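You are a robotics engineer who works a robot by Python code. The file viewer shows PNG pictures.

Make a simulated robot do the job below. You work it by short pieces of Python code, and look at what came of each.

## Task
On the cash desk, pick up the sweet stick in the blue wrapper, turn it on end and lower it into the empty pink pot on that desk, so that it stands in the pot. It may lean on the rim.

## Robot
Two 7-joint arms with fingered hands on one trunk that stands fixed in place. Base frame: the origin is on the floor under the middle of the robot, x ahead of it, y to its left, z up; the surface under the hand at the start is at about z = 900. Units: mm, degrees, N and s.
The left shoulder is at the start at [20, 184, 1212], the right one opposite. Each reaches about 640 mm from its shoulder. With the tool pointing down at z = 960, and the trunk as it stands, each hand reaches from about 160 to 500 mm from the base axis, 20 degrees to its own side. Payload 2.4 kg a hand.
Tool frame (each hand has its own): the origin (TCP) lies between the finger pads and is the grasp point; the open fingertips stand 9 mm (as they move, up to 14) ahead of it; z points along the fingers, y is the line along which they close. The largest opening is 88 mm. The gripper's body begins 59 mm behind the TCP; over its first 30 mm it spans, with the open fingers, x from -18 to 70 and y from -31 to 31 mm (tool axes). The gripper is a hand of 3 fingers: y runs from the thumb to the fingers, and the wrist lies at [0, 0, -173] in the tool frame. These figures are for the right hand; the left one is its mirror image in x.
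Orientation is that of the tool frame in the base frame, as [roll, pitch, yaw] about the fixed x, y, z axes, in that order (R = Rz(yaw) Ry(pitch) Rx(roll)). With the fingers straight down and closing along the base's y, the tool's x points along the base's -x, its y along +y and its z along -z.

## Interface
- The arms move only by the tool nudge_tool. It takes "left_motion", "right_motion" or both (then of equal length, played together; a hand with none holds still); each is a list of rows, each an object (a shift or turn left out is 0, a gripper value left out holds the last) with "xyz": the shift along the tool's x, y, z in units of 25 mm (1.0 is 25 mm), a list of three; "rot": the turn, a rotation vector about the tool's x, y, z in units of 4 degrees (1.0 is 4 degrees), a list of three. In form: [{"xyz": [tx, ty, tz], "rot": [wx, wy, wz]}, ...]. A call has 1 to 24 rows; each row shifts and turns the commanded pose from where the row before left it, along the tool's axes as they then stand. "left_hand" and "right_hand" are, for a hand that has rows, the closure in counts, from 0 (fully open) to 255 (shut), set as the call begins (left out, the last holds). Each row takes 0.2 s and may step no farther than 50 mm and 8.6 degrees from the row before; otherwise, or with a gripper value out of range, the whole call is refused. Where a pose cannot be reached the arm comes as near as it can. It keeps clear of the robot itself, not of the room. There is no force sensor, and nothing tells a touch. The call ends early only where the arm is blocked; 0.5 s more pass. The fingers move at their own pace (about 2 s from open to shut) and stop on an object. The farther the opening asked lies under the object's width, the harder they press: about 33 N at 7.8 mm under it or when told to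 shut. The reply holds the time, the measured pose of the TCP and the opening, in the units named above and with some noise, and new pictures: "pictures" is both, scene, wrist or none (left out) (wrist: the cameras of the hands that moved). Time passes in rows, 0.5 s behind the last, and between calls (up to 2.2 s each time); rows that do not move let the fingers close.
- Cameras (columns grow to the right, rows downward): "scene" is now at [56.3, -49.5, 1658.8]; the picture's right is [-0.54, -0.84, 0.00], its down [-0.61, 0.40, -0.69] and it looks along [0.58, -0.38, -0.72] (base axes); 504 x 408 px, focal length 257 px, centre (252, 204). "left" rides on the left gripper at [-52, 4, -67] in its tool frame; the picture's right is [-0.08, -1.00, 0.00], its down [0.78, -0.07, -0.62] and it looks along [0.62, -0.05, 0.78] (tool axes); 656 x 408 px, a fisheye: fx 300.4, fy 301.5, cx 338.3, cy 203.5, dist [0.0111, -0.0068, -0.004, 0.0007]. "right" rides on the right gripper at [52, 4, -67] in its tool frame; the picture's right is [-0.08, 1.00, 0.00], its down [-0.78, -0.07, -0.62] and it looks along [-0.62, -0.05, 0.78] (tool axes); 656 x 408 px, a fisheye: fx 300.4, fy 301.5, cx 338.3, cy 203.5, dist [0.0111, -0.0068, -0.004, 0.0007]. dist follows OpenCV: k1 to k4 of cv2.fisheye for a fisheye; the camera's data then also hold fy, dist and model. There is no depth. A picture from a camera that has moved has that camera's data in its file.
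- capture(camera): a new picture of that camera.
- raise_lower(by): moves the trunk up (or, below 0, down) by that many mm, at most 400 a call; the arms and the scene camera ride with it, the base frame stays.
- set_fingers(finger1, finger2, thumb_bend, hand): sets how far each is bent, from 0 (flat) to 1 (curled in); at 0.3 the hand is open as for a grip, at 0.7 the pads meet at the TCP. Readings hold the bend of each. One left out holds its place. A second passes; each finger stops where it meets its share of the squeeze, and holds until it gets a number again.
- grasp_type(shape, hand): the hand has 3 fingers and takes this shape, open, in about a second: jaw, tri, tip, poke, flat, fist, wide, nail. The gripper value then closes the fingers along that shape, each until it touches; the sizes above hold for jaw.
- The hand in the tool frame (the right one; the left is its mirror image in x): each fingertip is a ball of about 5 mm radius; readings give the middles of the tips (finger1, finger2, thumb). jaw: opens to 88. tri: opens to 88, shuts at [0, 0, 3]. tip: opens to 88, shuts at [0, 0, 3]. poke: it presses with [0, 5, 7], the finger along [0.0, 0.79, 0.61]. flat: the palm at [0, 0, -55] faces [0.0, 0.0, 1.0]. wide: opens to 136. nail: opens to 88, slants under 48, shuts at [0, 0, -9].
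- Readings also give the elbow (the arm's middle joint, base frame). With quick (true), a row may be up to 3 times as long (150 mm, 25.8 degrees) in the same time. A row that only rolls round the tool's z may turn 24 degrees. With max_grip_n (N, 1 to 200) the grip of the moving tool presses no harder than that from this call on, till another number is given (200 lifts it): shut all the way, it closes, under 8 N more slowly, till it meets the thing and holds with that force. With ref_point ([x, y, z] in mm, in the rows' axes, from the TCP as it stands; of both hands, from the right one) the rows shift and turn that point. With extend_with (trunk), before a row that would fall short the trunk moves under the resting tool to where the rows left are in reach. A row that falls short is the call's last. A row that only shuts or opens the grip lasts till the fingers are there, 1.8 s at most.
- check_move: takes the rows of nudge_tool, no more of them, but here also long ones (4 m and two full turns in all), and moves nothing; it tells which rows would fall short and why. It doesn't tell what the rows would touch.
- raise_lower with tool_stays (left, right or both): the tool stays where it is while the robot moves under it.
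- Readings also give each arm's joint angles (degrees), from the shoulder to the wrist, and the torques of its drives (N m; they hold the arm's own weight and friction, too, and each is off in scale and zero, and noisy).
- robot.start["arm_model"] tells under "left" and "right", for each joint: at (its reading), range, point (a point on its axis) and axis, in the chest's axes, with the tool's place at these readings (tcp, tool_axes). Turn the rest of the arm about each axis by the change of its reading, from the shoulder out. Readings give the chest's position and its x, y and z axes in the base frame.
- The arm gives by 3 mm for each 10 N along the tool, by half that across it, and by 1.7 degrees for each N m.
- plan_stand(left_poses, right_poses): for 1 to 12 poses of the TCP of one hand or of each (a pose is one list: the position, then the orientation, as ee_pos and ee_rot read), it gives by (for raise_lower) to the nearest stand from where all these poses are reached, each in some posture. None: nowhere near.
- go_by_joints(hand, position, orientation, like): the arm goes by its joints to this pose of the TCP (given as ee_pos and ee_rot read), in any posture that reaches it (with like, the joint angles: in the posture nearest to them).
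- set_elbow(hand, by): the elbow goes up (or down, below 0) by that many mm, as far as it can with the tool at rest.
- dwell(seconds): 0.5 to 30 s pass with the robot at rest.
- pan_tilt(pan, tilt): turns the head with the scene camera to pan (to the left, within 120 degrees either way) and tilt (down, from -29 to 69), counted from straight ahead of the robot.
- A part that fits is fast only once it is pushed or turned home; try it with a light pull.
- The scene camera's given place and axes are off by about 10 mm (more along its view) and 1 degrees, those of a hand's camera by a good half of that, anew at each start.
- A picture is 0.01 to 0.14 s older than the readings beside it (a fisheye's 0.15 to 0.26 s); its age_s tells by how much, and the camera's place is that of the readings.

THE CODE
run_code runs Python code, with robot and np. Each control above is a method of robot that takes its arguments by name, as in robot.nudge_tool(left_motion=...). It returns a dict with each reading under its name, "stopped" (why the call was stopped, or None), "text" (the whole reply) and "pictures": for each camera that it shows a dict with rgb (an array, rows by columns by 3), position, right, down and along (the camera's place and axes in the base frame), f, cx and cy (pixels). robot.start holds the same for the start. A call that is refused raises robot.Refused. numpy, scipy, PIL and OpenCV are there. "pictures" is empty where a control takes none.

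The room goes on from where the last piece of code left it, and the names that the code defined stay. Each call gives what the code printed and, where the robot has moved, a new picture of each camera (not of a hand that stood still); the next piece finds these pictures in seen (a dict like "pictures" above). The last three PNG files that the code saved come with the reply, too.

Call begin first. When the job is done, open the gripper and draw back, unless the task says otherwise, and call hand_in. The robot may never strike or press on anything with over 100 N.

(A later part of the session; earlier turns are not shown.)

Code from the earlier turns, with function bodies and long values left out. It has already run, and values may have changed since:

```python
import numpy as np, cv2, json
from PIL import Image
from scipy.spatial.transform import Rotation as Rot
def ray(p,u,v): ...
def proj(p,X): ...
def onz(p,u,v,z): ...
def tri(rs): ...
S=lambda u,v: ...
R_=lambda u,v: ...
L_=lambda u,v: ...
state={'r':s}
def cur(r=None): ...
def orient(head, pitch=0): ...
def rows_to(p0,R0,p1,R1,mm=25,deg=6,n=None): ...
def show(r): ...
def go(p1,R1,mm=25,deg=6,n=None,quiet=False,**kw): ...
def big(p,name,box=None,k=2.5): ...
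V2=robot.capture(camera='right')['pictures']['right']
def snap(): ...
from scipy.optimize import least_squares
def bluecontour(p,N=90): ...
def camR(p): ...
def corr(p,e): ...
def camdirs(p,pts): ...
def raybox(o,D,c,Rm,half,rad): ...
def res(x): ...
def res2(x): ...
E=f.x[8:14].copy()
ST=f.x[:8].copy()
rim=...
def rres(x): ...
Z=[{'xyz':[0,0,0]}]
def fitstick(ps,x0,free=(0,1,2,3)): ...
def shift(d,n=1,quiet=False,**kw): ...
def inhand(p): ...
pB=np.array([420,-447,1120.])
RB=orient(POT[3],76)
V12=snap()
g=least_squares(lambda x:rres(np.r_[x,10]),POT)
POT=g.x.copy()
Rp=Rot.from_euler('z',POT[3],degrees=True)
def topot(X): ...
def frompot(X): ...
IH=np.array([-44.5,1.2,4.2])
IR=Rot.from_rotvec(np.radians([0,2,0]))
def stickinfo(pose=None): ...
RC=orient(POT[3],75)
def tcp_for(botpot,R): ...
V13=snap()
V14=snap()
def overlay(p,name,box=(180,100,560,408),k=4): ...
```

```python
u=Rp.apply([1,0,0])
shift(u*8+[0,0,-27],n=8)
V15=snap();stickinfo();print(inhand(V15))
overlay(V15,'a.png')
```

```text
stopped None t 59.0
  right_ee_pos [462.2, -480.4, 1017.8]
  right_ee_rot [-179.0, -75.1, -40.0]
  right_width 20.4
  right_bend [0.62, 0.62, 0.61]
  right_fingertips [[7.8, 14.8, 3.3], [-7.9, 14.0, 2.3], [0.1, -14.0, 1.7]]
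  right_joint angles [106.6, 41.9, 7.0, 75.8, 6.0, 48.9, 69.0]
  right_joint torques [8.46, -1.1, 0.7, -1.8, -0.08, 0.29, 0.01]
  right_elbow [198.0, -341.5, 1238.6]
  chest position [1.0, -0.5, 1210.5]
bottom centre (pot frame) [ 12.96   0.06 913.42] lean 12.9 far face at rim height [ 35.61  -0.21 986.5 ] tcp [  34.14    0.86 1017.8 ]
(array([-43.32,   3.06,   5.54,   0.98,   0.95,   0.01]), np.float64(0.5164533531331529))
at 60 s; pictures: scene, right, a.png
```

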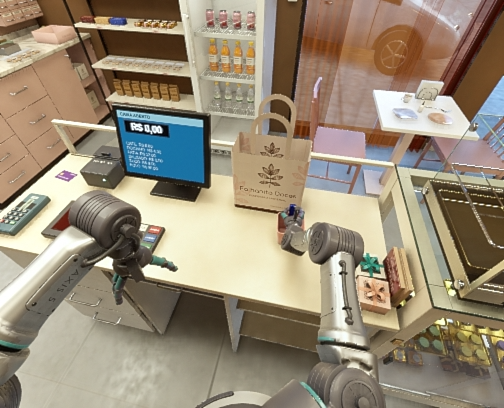

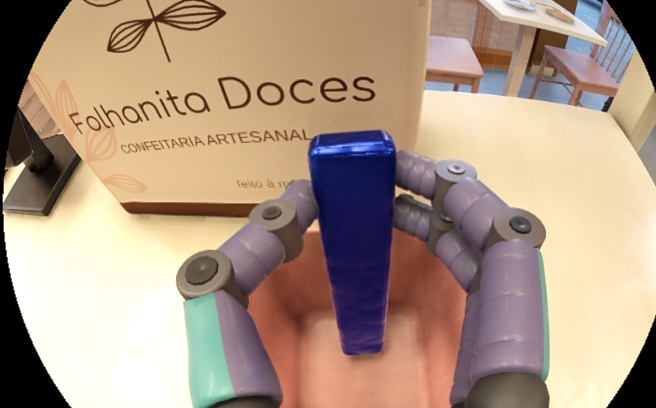

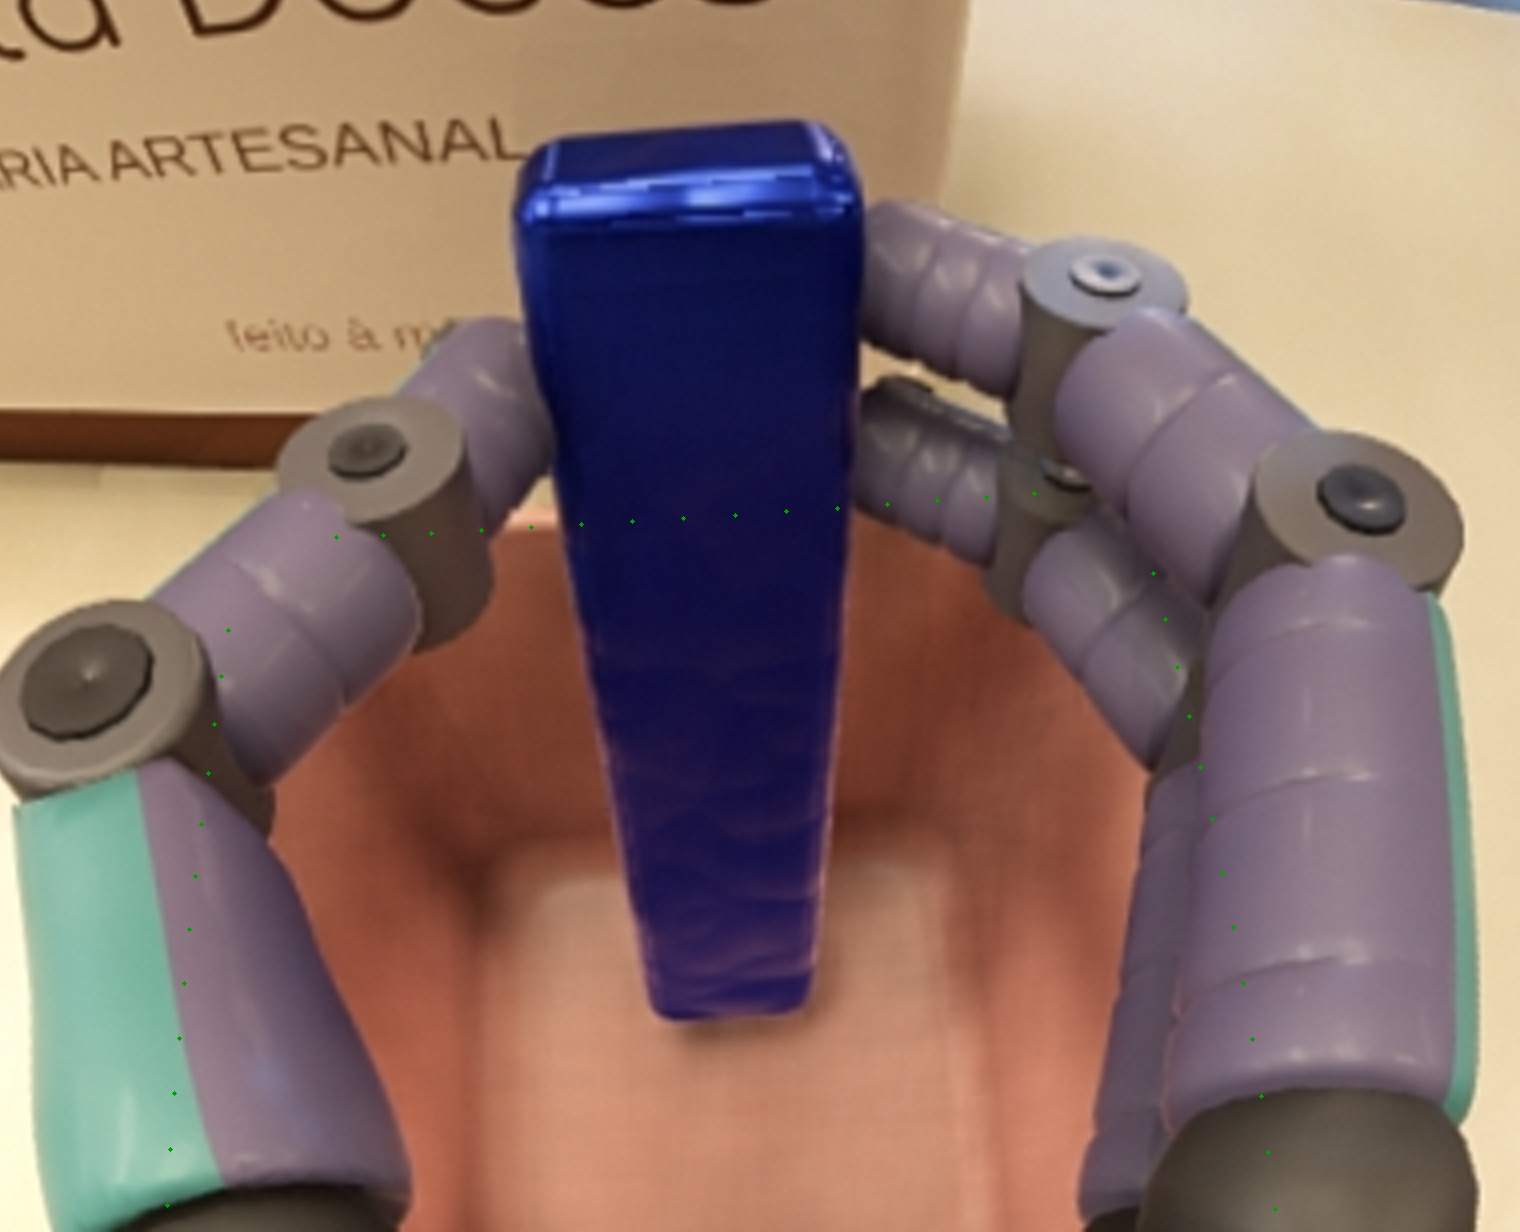

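```python
def px(u,v): return (180+(u+.5)/4-.5,100+(v+.5)/4-.5)
for z in(903,908,913,918):
    print(z)
    for n,p,pts in[('V13',V13,[px(565,1050),px(915,1050),px(860,915),px(740,1225)]),('V14',V14,[px(520,1000),px(955,1000),px(870,835)]),('V15',V15,[px(475,1000),px(990,1000),px(880,830)]),('V2',V2,[(787/2.5,290/2.5),(992/2.5,290/2.5),(900/2.5,362/2.5)])]:
        print('  ',n,[topot(onz(corr(p,E),a,b,z))[:2].round(1).tolist() for a,b in pts])
def strip(ps,name,box=(300,300,430,400),k=5):
    ims=[np.array(Image.fromarray(p['rgb']).crop(box).resize(((box[2]-box[0])*k,(box[3]-box[1])*k),Image.BICUBIC)) for p in ps]
    Image.fromarray(np.hstack(ims)).save(name)
strip([V13,V14,V15],'a.png')
print(state['r']['right_joint torques'])
```

```text
903
   V13 [[9.0, 36.9], [4.4, -38.7], [36.4, -29.3], [-31.3, 0.7]]
   V14 [[11.1, 35.4], [6.3, -38.7], [37.8, -27.0]]
   V15 [[12.8, 36.3], [8.1, -40.6], [36.9, -26.7]]
   V2 [[8.2, -33.9], [12.2, 37.6], [39.2, 4.3]]
908
   V13 [[8.5, 36.3], [3.9, -37.9], [35.3, -28.7], [-31.1, 0.7]]
   V14 [[10.3, 34.5], [5.7, -37.8], [36.4, -26.3]]
   V15 [[12.0, 35.3], [7.5, -39.6], [35.5, -26.0]]
   V2 [[6.3, -33.3], [10.1, 36.6], [36.6, 4.1]]
913
   V13 [[7.9, 35.6], [3.4, -37.2], [34.2, -28.1], [-31.0, 0.7]]
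   V14 [[9.5, 33.7], [5.0, -36.9], [34.9, -25.7]]
   V15 [[11.2, 34.3], [6.8, -38.5], [34.0, -25.3]]
   V2 [[4.3, -32.8], [8.1, 35.7], [34.0, 3.9]]
918
   V13 [[7.3, 34.9], [2.9, -36.5], [33.2, -27.6], [-30.8, 0.7]]
   V14 [[8.7, 32.8], [4.3, -36.0], [33.5, -25.1]]
   V15 [[10.4, 33.2], [6.2, -37.5], [32.6, -24.6]]
   V2 [[2.3, -32.2], [6.0, 34.8], [31.4, 3.6]]
[8.88, -1.61, 0.62, -1.82, -0.06, 0.24, -0.02]
at 60 s; pictures: a.png
```

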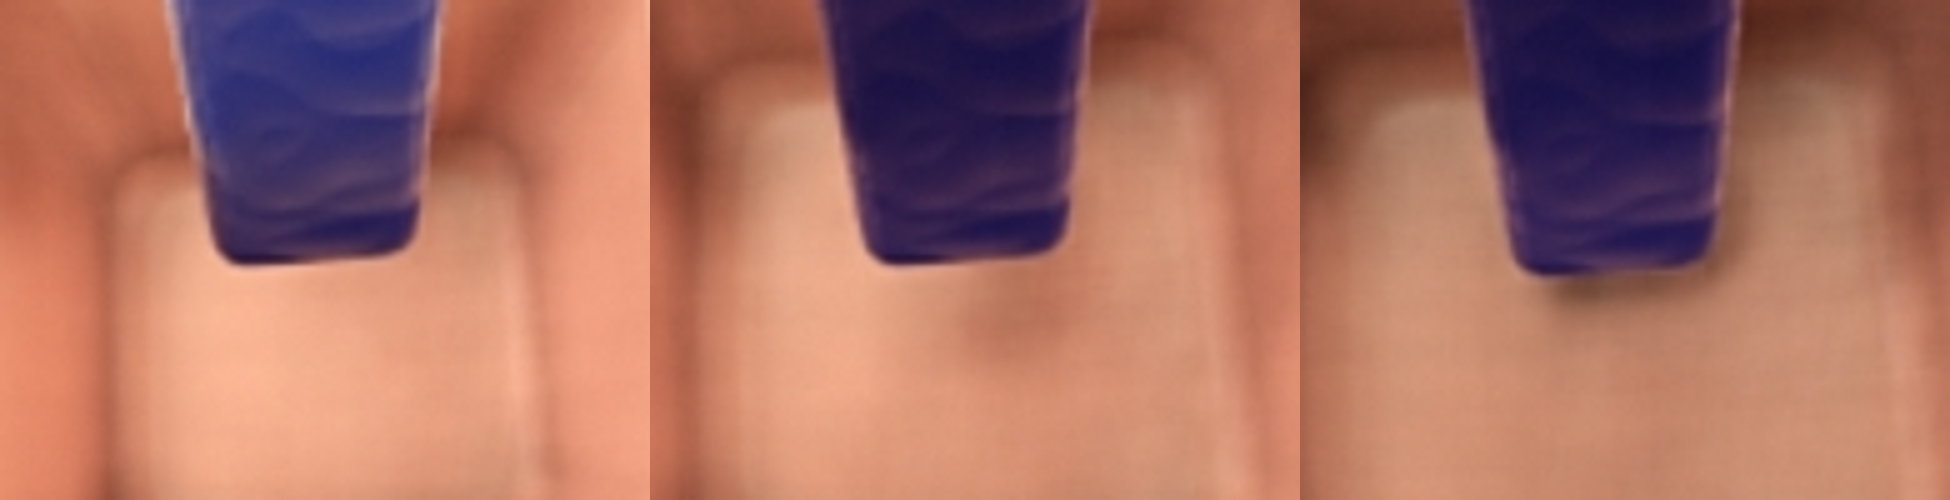

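```python
shift([0,0,3.5],n=2,quiet=True)
shift(u*5,n=3,quiet=True)
Vs=[snap()];stickinfo()
def endrow(p):
    im=p['rgb'].astype(float);b=(im[335:375,352:374,0]-im[335:375,352:374,2]).mean(1)
    i=np.argmax(b>0);return 335+i-1+(-b[i-1])/(b[i]-b[i-1])
print('end rows before',[round(endrow(p),2) for p in(V13,V14,V15,Vs[0])])
for i in range(2):
    shift([0,0,-1.75],quiet=True);Vs.append(snap());stickinfo()
    print(round(endrow(Vs[-1]),2),state['r']['right_joint torques'],state['r']['right_fingertips'])
strip(Vs,'a.png');overlay(Vs[-1],'b.png')
```

```text
bottom centre (pot frame) [ 19.78   0.03 916.92] lean 12.9 far face at rim height [ 41.64  -0.19 986.5 ] tcp [  40.97    0.88 1021.3 ]
end rows before [np.float64(349.78), np.float64(350.09), np.float64(352.79), np.float64(352.93)]
bottom centre (pot frame) [ 18.92  -0.07 914.62] lean 12.9 far face at rim height [ 41.31  -0.25 986.5 ] tcp [  40.11    0.83 1019.  ]
352.86 [8.86, -1.6, 0.69, -1.81, -0.04, 0.25, -0.04] [[7.8, 14.8, 3.3], [-7.9, 14.0, 2.3], [0.1, -14.0, 1.7]]
bottom centre (pot frame) [ 20.16   0.61 913.06] lean 13.0 far face at rim height [ 43.03   0.38 986.5 ] tcp [  41.53    1.46 1017.4 ]
352.9 [8.84, -1.45, 0.45, -1.87, -0.06, 0.26, -0.03] [[7.8, 14.8, 3.3], [-7.9, 14.0, 2.3], [0.1, -14.0, 1.7]]
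at 64 s; pictures: scene, right, a.png, b.png
```

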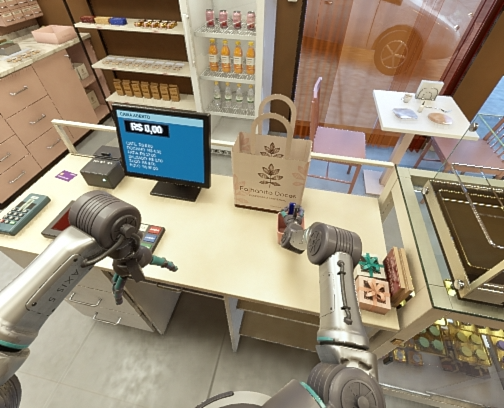

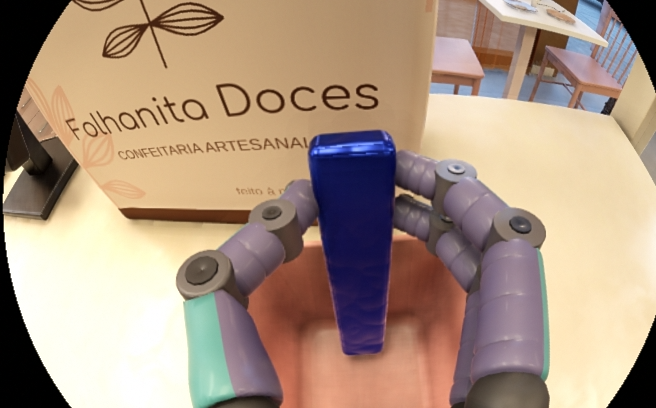

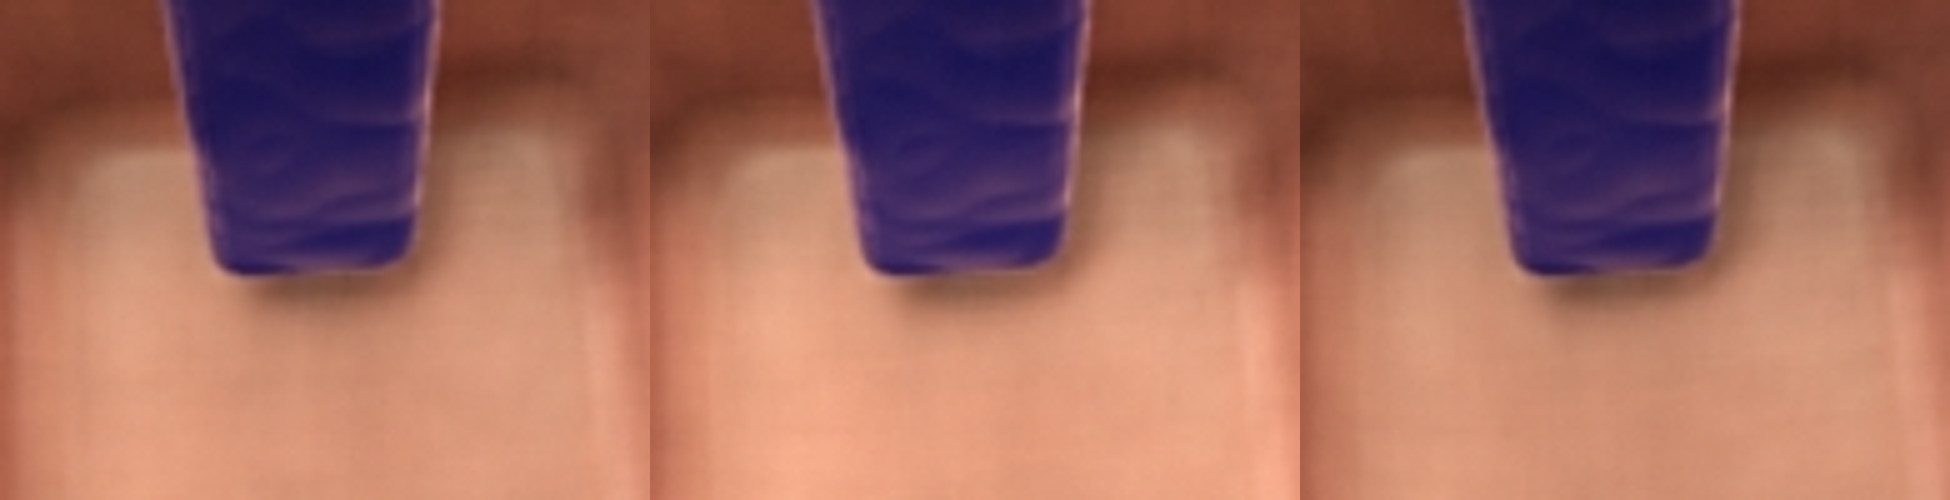

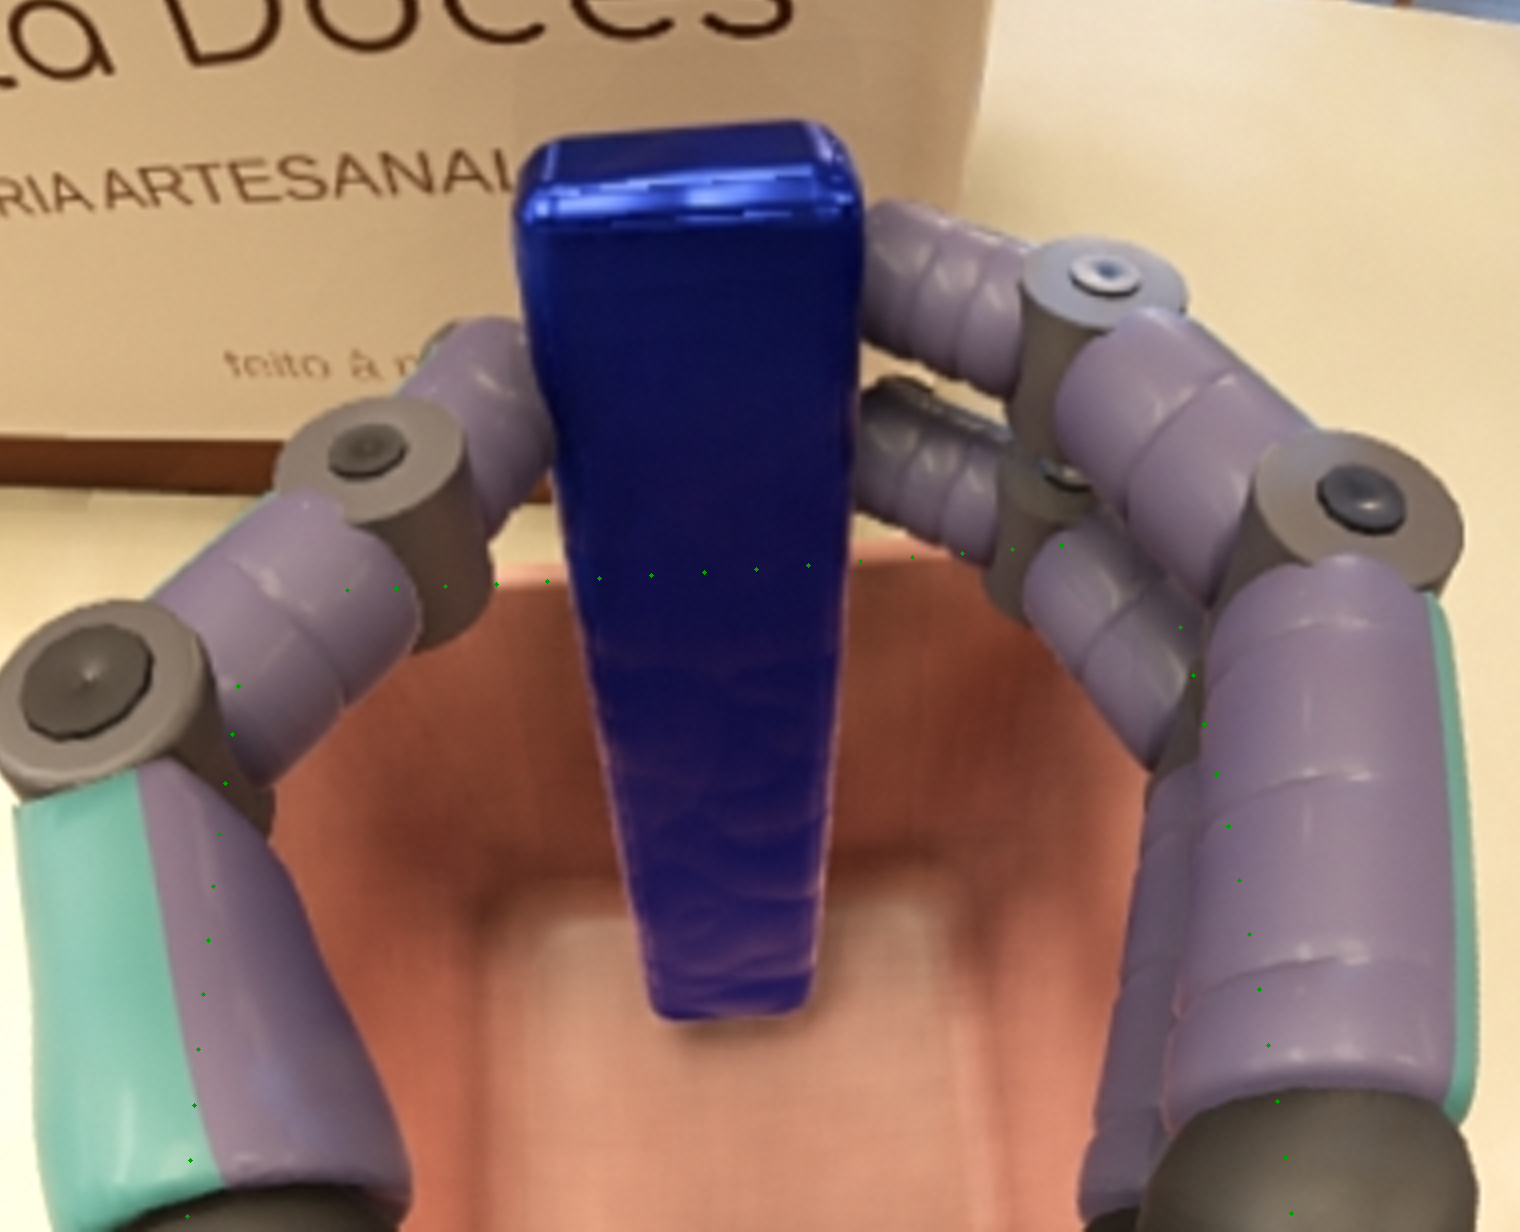

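```python
def toprow(p):
    im=p['rgb'].astype(float);b=(im[120:145,335:370,2]-im[120:145,335:370,0]).mean(1)
    i=np.argmax(b>0);return 120+i-1+(-b[i-1])/(b[i]-b[i-1])
e0=endrow(Vs[-1]);t0=toprow(Vs[-1]);Ws=[]
for i in range(6):
    shift(-u*0.4+[0,0,-1.5],quiet=True);Ws.append(snap());stickinfo()
    e,t=endrow(Ws[-1]),toprow(Ws[-1]);tq=state['r']['right_joint torques']
    print(round(e,2),round(t,2),tq,state['r']['right_fingertips'])
    if abs(e-e0)>0.6 or abs(t-t0)>0.6 or tq[5]<0.08: break
strip(Ws[-3:],'a.png');overlay(Ws[-1],'b.png')
```

```text
bottom centre (pot frame) [ 19.73  -0.13 912.76] lean 13.0 far face at rim height [ 42.67  -0.36 986.5 ] tcp [  41.1     0.73 1017.1 ]
352.63 131.59 [8.71, -1.47, 0.52, -1.84, -0.05, 0.25, -0.03] [[7.8, 14.8, 3.3], [-7.9, 14.0, 2.3], [0.1, -14.0, 1.7]]
bottom centre (pot frame) [ 18.14  -0.39 910.96] lean 13.0 far face at rim height [ 41.5   -0.63 986.5 ] tcp [  39.51    0.46 1015.3 ]
352.62 131.59 [8.66, -1.48, 0.57, -1.7, -0.05, 0.25, -0.04] [[7.8, 14.8, 3.3], [-7.9, 14.0, 2.3], [0.1, -14.0, 1.7]]
bottom centre (pot frame) [ 17.25  -1.14 908.62] lean 12.9 far face at rim height [ 41.    -1.38 986.5 ] tcp [  38.43   -0.28 1013.  ]
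352.61 131.59 [8.8, -1.42, 0.63, -1.72, -0.04, 0.27, 0.0] [[7.8, 14.8, 3.3], [-7.9, 14.0, 2.3], [0.1, -14.0, 1.7]]
bottom centre (pot frame) [ 16.65   0.67 907.82] lean 12.9 far face at rim height [ 40.59   0.47 986.5 ] tcp [  37.84    1.55 1012.2 ]
352.58 131.6 [8.83, -1.58, 0.54, -1.8, -0.04, 0.27, -0.02] [[7.8, 14.8, 3.3], [-7.9, 14.0, 2.3], [0.1, -14.0, 1.7]]
bottom centre (pot frame) [ 17.24   0.12 905.82] lean 12.9 far face at rim height [ 41.64  -0.09 986.5 ] tcp [  38.42    1.   1010.2 ]
352.57 131.6 [9.1, -1.4, 0.64, -1.74, -0.04, 0.23, -0.03] [[7.8, 14.8, 3.3], [-7.9, 14.0, 2.3], [0.1, -14.0, 1.7]]
bottom centre (pot frame) [ 17.06  -0.55 903.79] lean 12.8 far face at rim height [ 41.77  -0.81 986.5 ] tcp [  38.07    0.32 1008.2 ]
353.96 130.29 [7.07, -0.9, 0.26, -0.84, 0.07, -0.14, -0.02] [[7.8, 14.8, 3.3], [-7.9, 14.0, 2.3], [0.1, -14.0, 1.7]]
at 70 s; pictures: scene, right, a.png, b.png
```

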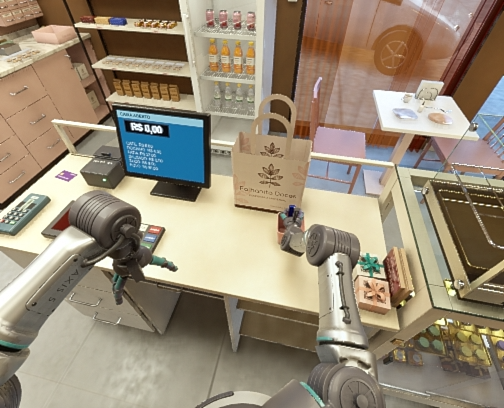

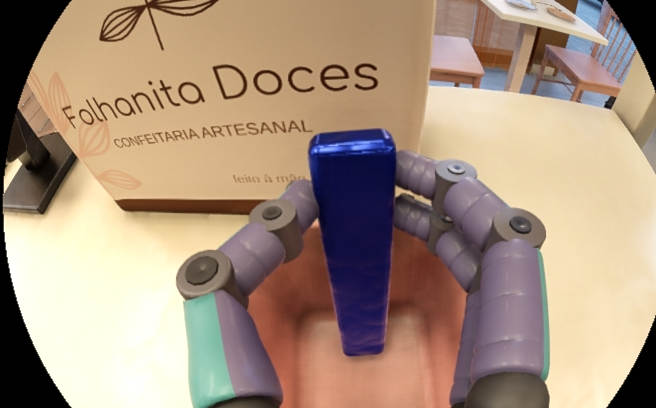

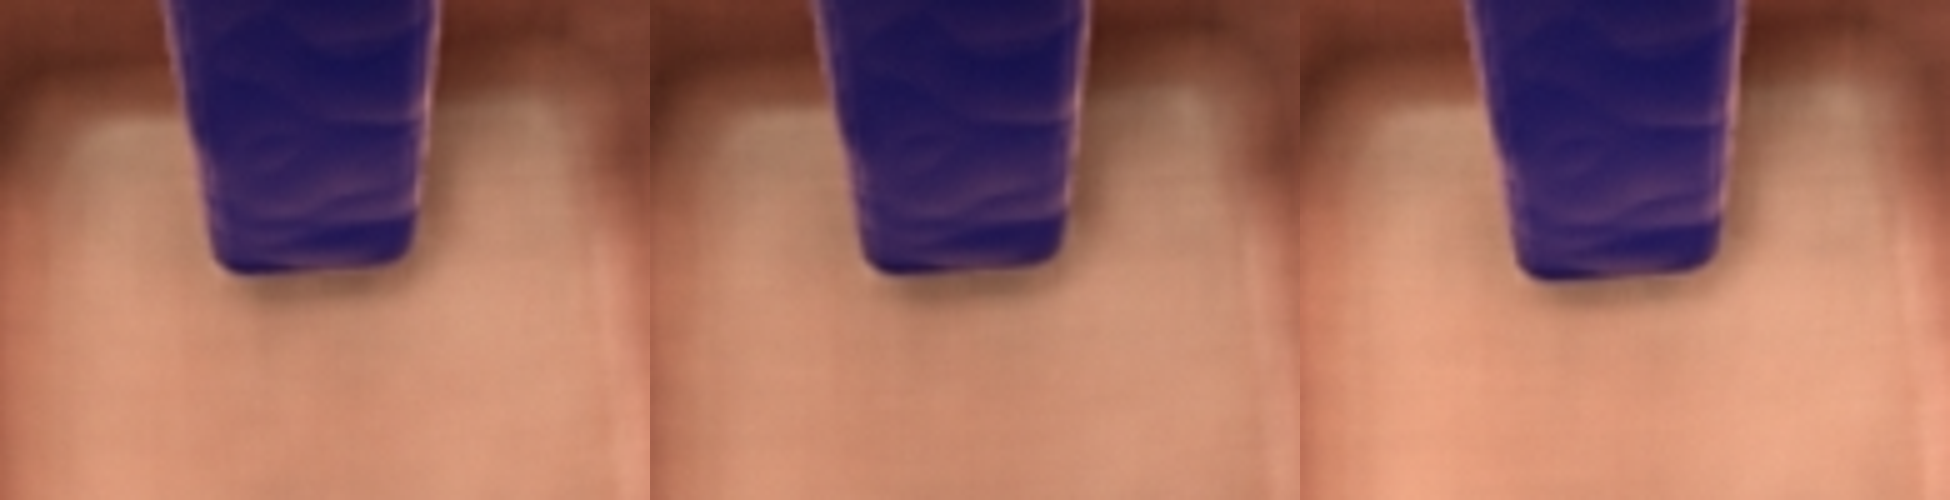

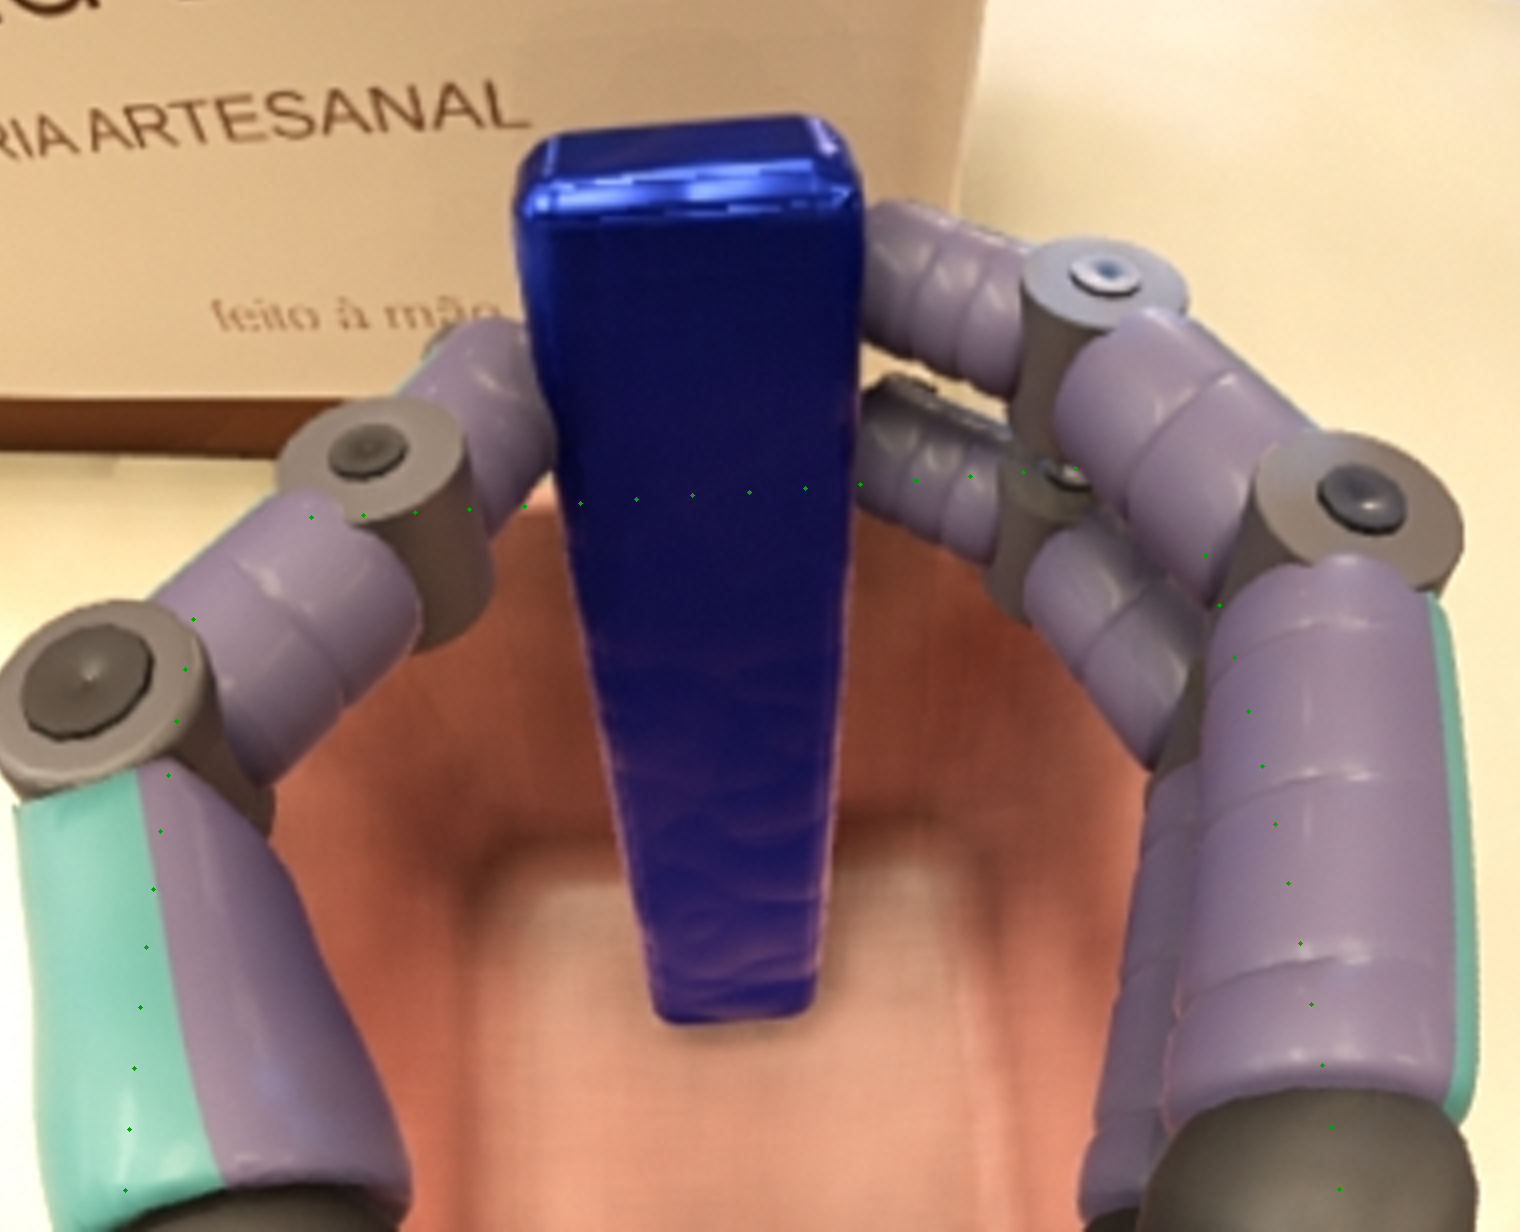

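```python
r=robot.nudge_tool(right_motion=Z*4,right_hand=172);state['r']=r;print(r['right_width'])
r=robot.nudge_tool(right_motion=Z*4,right_hand=105);state['r']=r;show(r)
robot.dwell(seconds=1)
V16=snap();overlay(V16,'a.png')
```

```text
29.0
stopped None t 73.4
  right_ee_pos [464.5, -482.8, 1008.6]
  right_ee_rot [-179.2, -75.2, -40.0]
  right_width 49.3
  right_bend [0.47, 0.47, 0.49]
  right_fingertips [[8.4, 30.5, 3.2], [-7.7, 31.0, 2.9], [-0.7, -32.2, 2.2]]
  right_joint angles [103.4, 41.3, 8.2, 72.7, 6.0, 48.2, 70.0]
  right_joint torques [8.61, -1.3, 0.7, -1.72, -0.04, 0.2, -0.01]
  right_elbow [202.3, -339.5, 1227.7]
  chest position [0.9, -0.5, 1210.5]
at 75 s; pictures: scene, right, a.png
```

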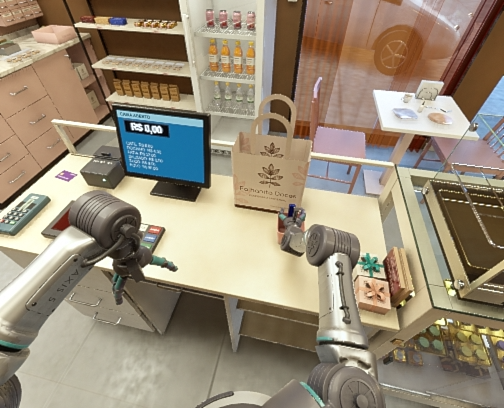

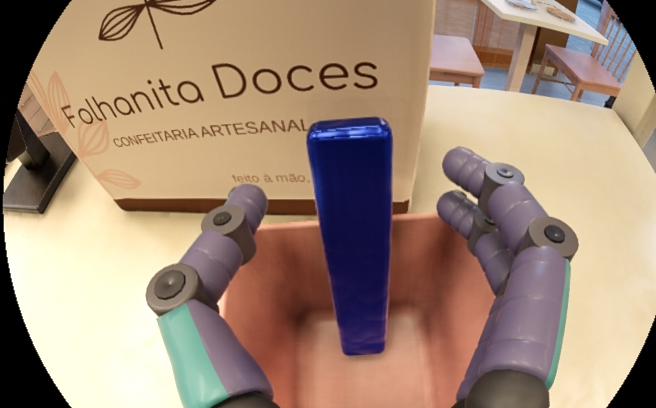

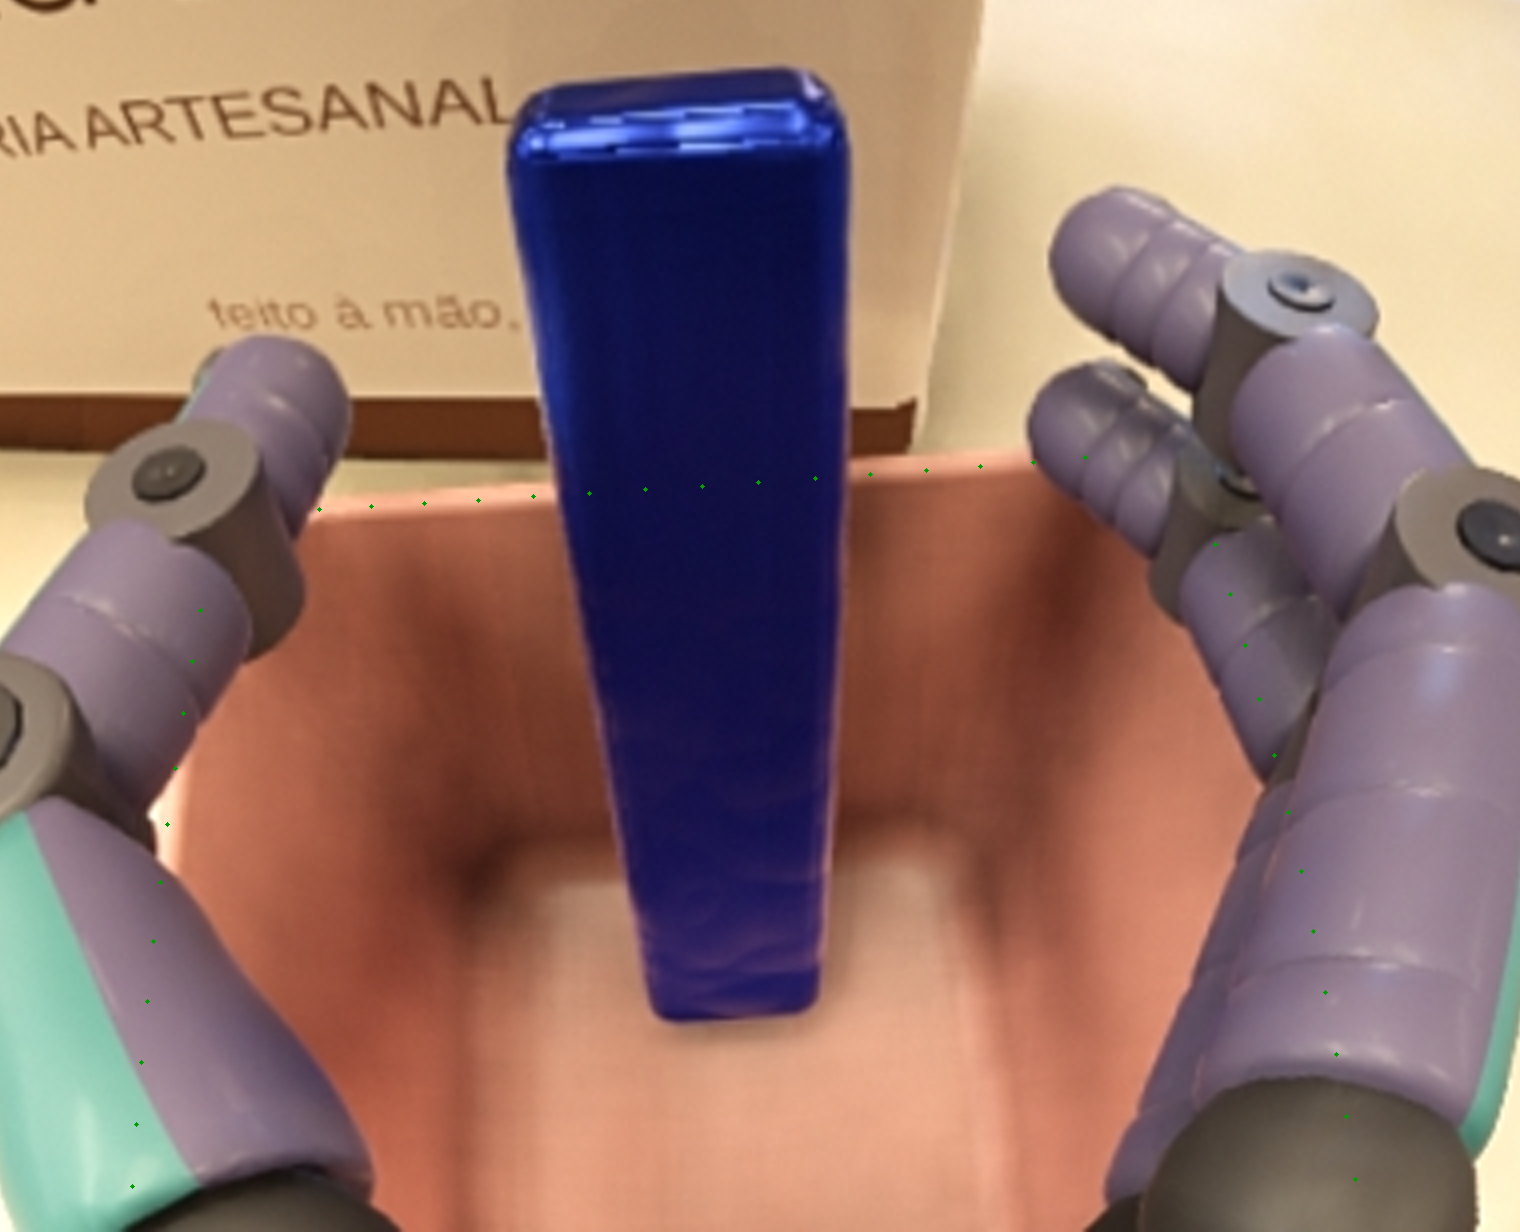

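```python
shift(-u*25+[0,0,35],n=6,quiet=True)
shift(-u*70+[0,0,60],n=8,quiet=True)
r=robot.nudge_tool(right_motion=Z*4,right_hand=0);state['r']=r
V17=snap()
p0,R0=cur()
pD=np.array([330,-370,1130.])
print(robot.check_move(right_motion=rows_to(p0,R0,pD,RC,mm=12))['text'])
go(pD,RC,mm=12)
robot.dwell(seconds=5)
V18=snap()
# stick pose in the room from the views after release
ps=[V16,V17,V18];cs=[bluecontour(p) for p in ps];ds=[camdirs(p,c) for p,c in zip(ps,cs)]
def rs(x):
    Rm=(RC*Rot.from_rotvec(np.radians(x[3:]))).as_matrix()
    return np.r_[np.concatenate([raybox(corr(p,E)['position'],d@camR(corr(p,E)).T,x[:3],Rm,ST[4:7]/2,ST[7]) for p,d in zip(ps,ds)]),x[3]/5]
f=least_squares(rs,np.r_[frompot([32,0,963]),0,0,0],loss='soft_l1',f_scale=.5)
a=(RC*Rot.from_rotvec(np.radians(f.x[3:]))).apply([1,0,0])
print('lean',np.degrees(np.arccos(a[2])),'bottom',topot(f.x[:3]-a*ST[4]/2),'top',topot(f.x[:3]+a*ST[4]/2),np.std(f.fun))
overlay(V18,'a.png')
sc=robot.capture(camera='scene')['pictures']['scene'];big(sc,'b.png',(200,130,440,330),6)
lf=robot.capture(camera='left')['pictures']['left'];big(lf,'c.png',(456,0,656,260),4)
```

```text
every row is in reach
right fingertips at the last pose, as now bent (base frame): [[302.0, -412.0, 1138.0], [298.0, -409.0, 1122.0], [363.0, -333.0, 1130.0]]
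stopped None t 82.9
  right_ee_pos [329.1, -370.5, 1129.6]
  right_ee_rot [-179.1, -75.1, -40.1]
  right_width 87.7
  right_bend [0.3, 0.3, 0.3]
  right_fingertips [[8.1, 50.1, 3.0], [-7.5, 49.6, 2.0], [0.3, -49.7, 3.0]]
  right_joint angles [156.2, 39.4, -11.9, 142.1, 15.1, 79.5, 60.8]
  right_joint torques [5.36, -4.27, 0.9, -0.57, -0.03, 0.26, -0.02]
  right_elbow [115.2, -339.0, 1363.2]
  chest position [0.1, -1.2, 1211.8]
lean 15.960295484259388 bottom [ 17.29  -0.85 905.94] top [  51.3    -0.03 1024.87] 0.8969587860868455
at 88 s; pictures: scene, right, a.png, b.png, c.png
```

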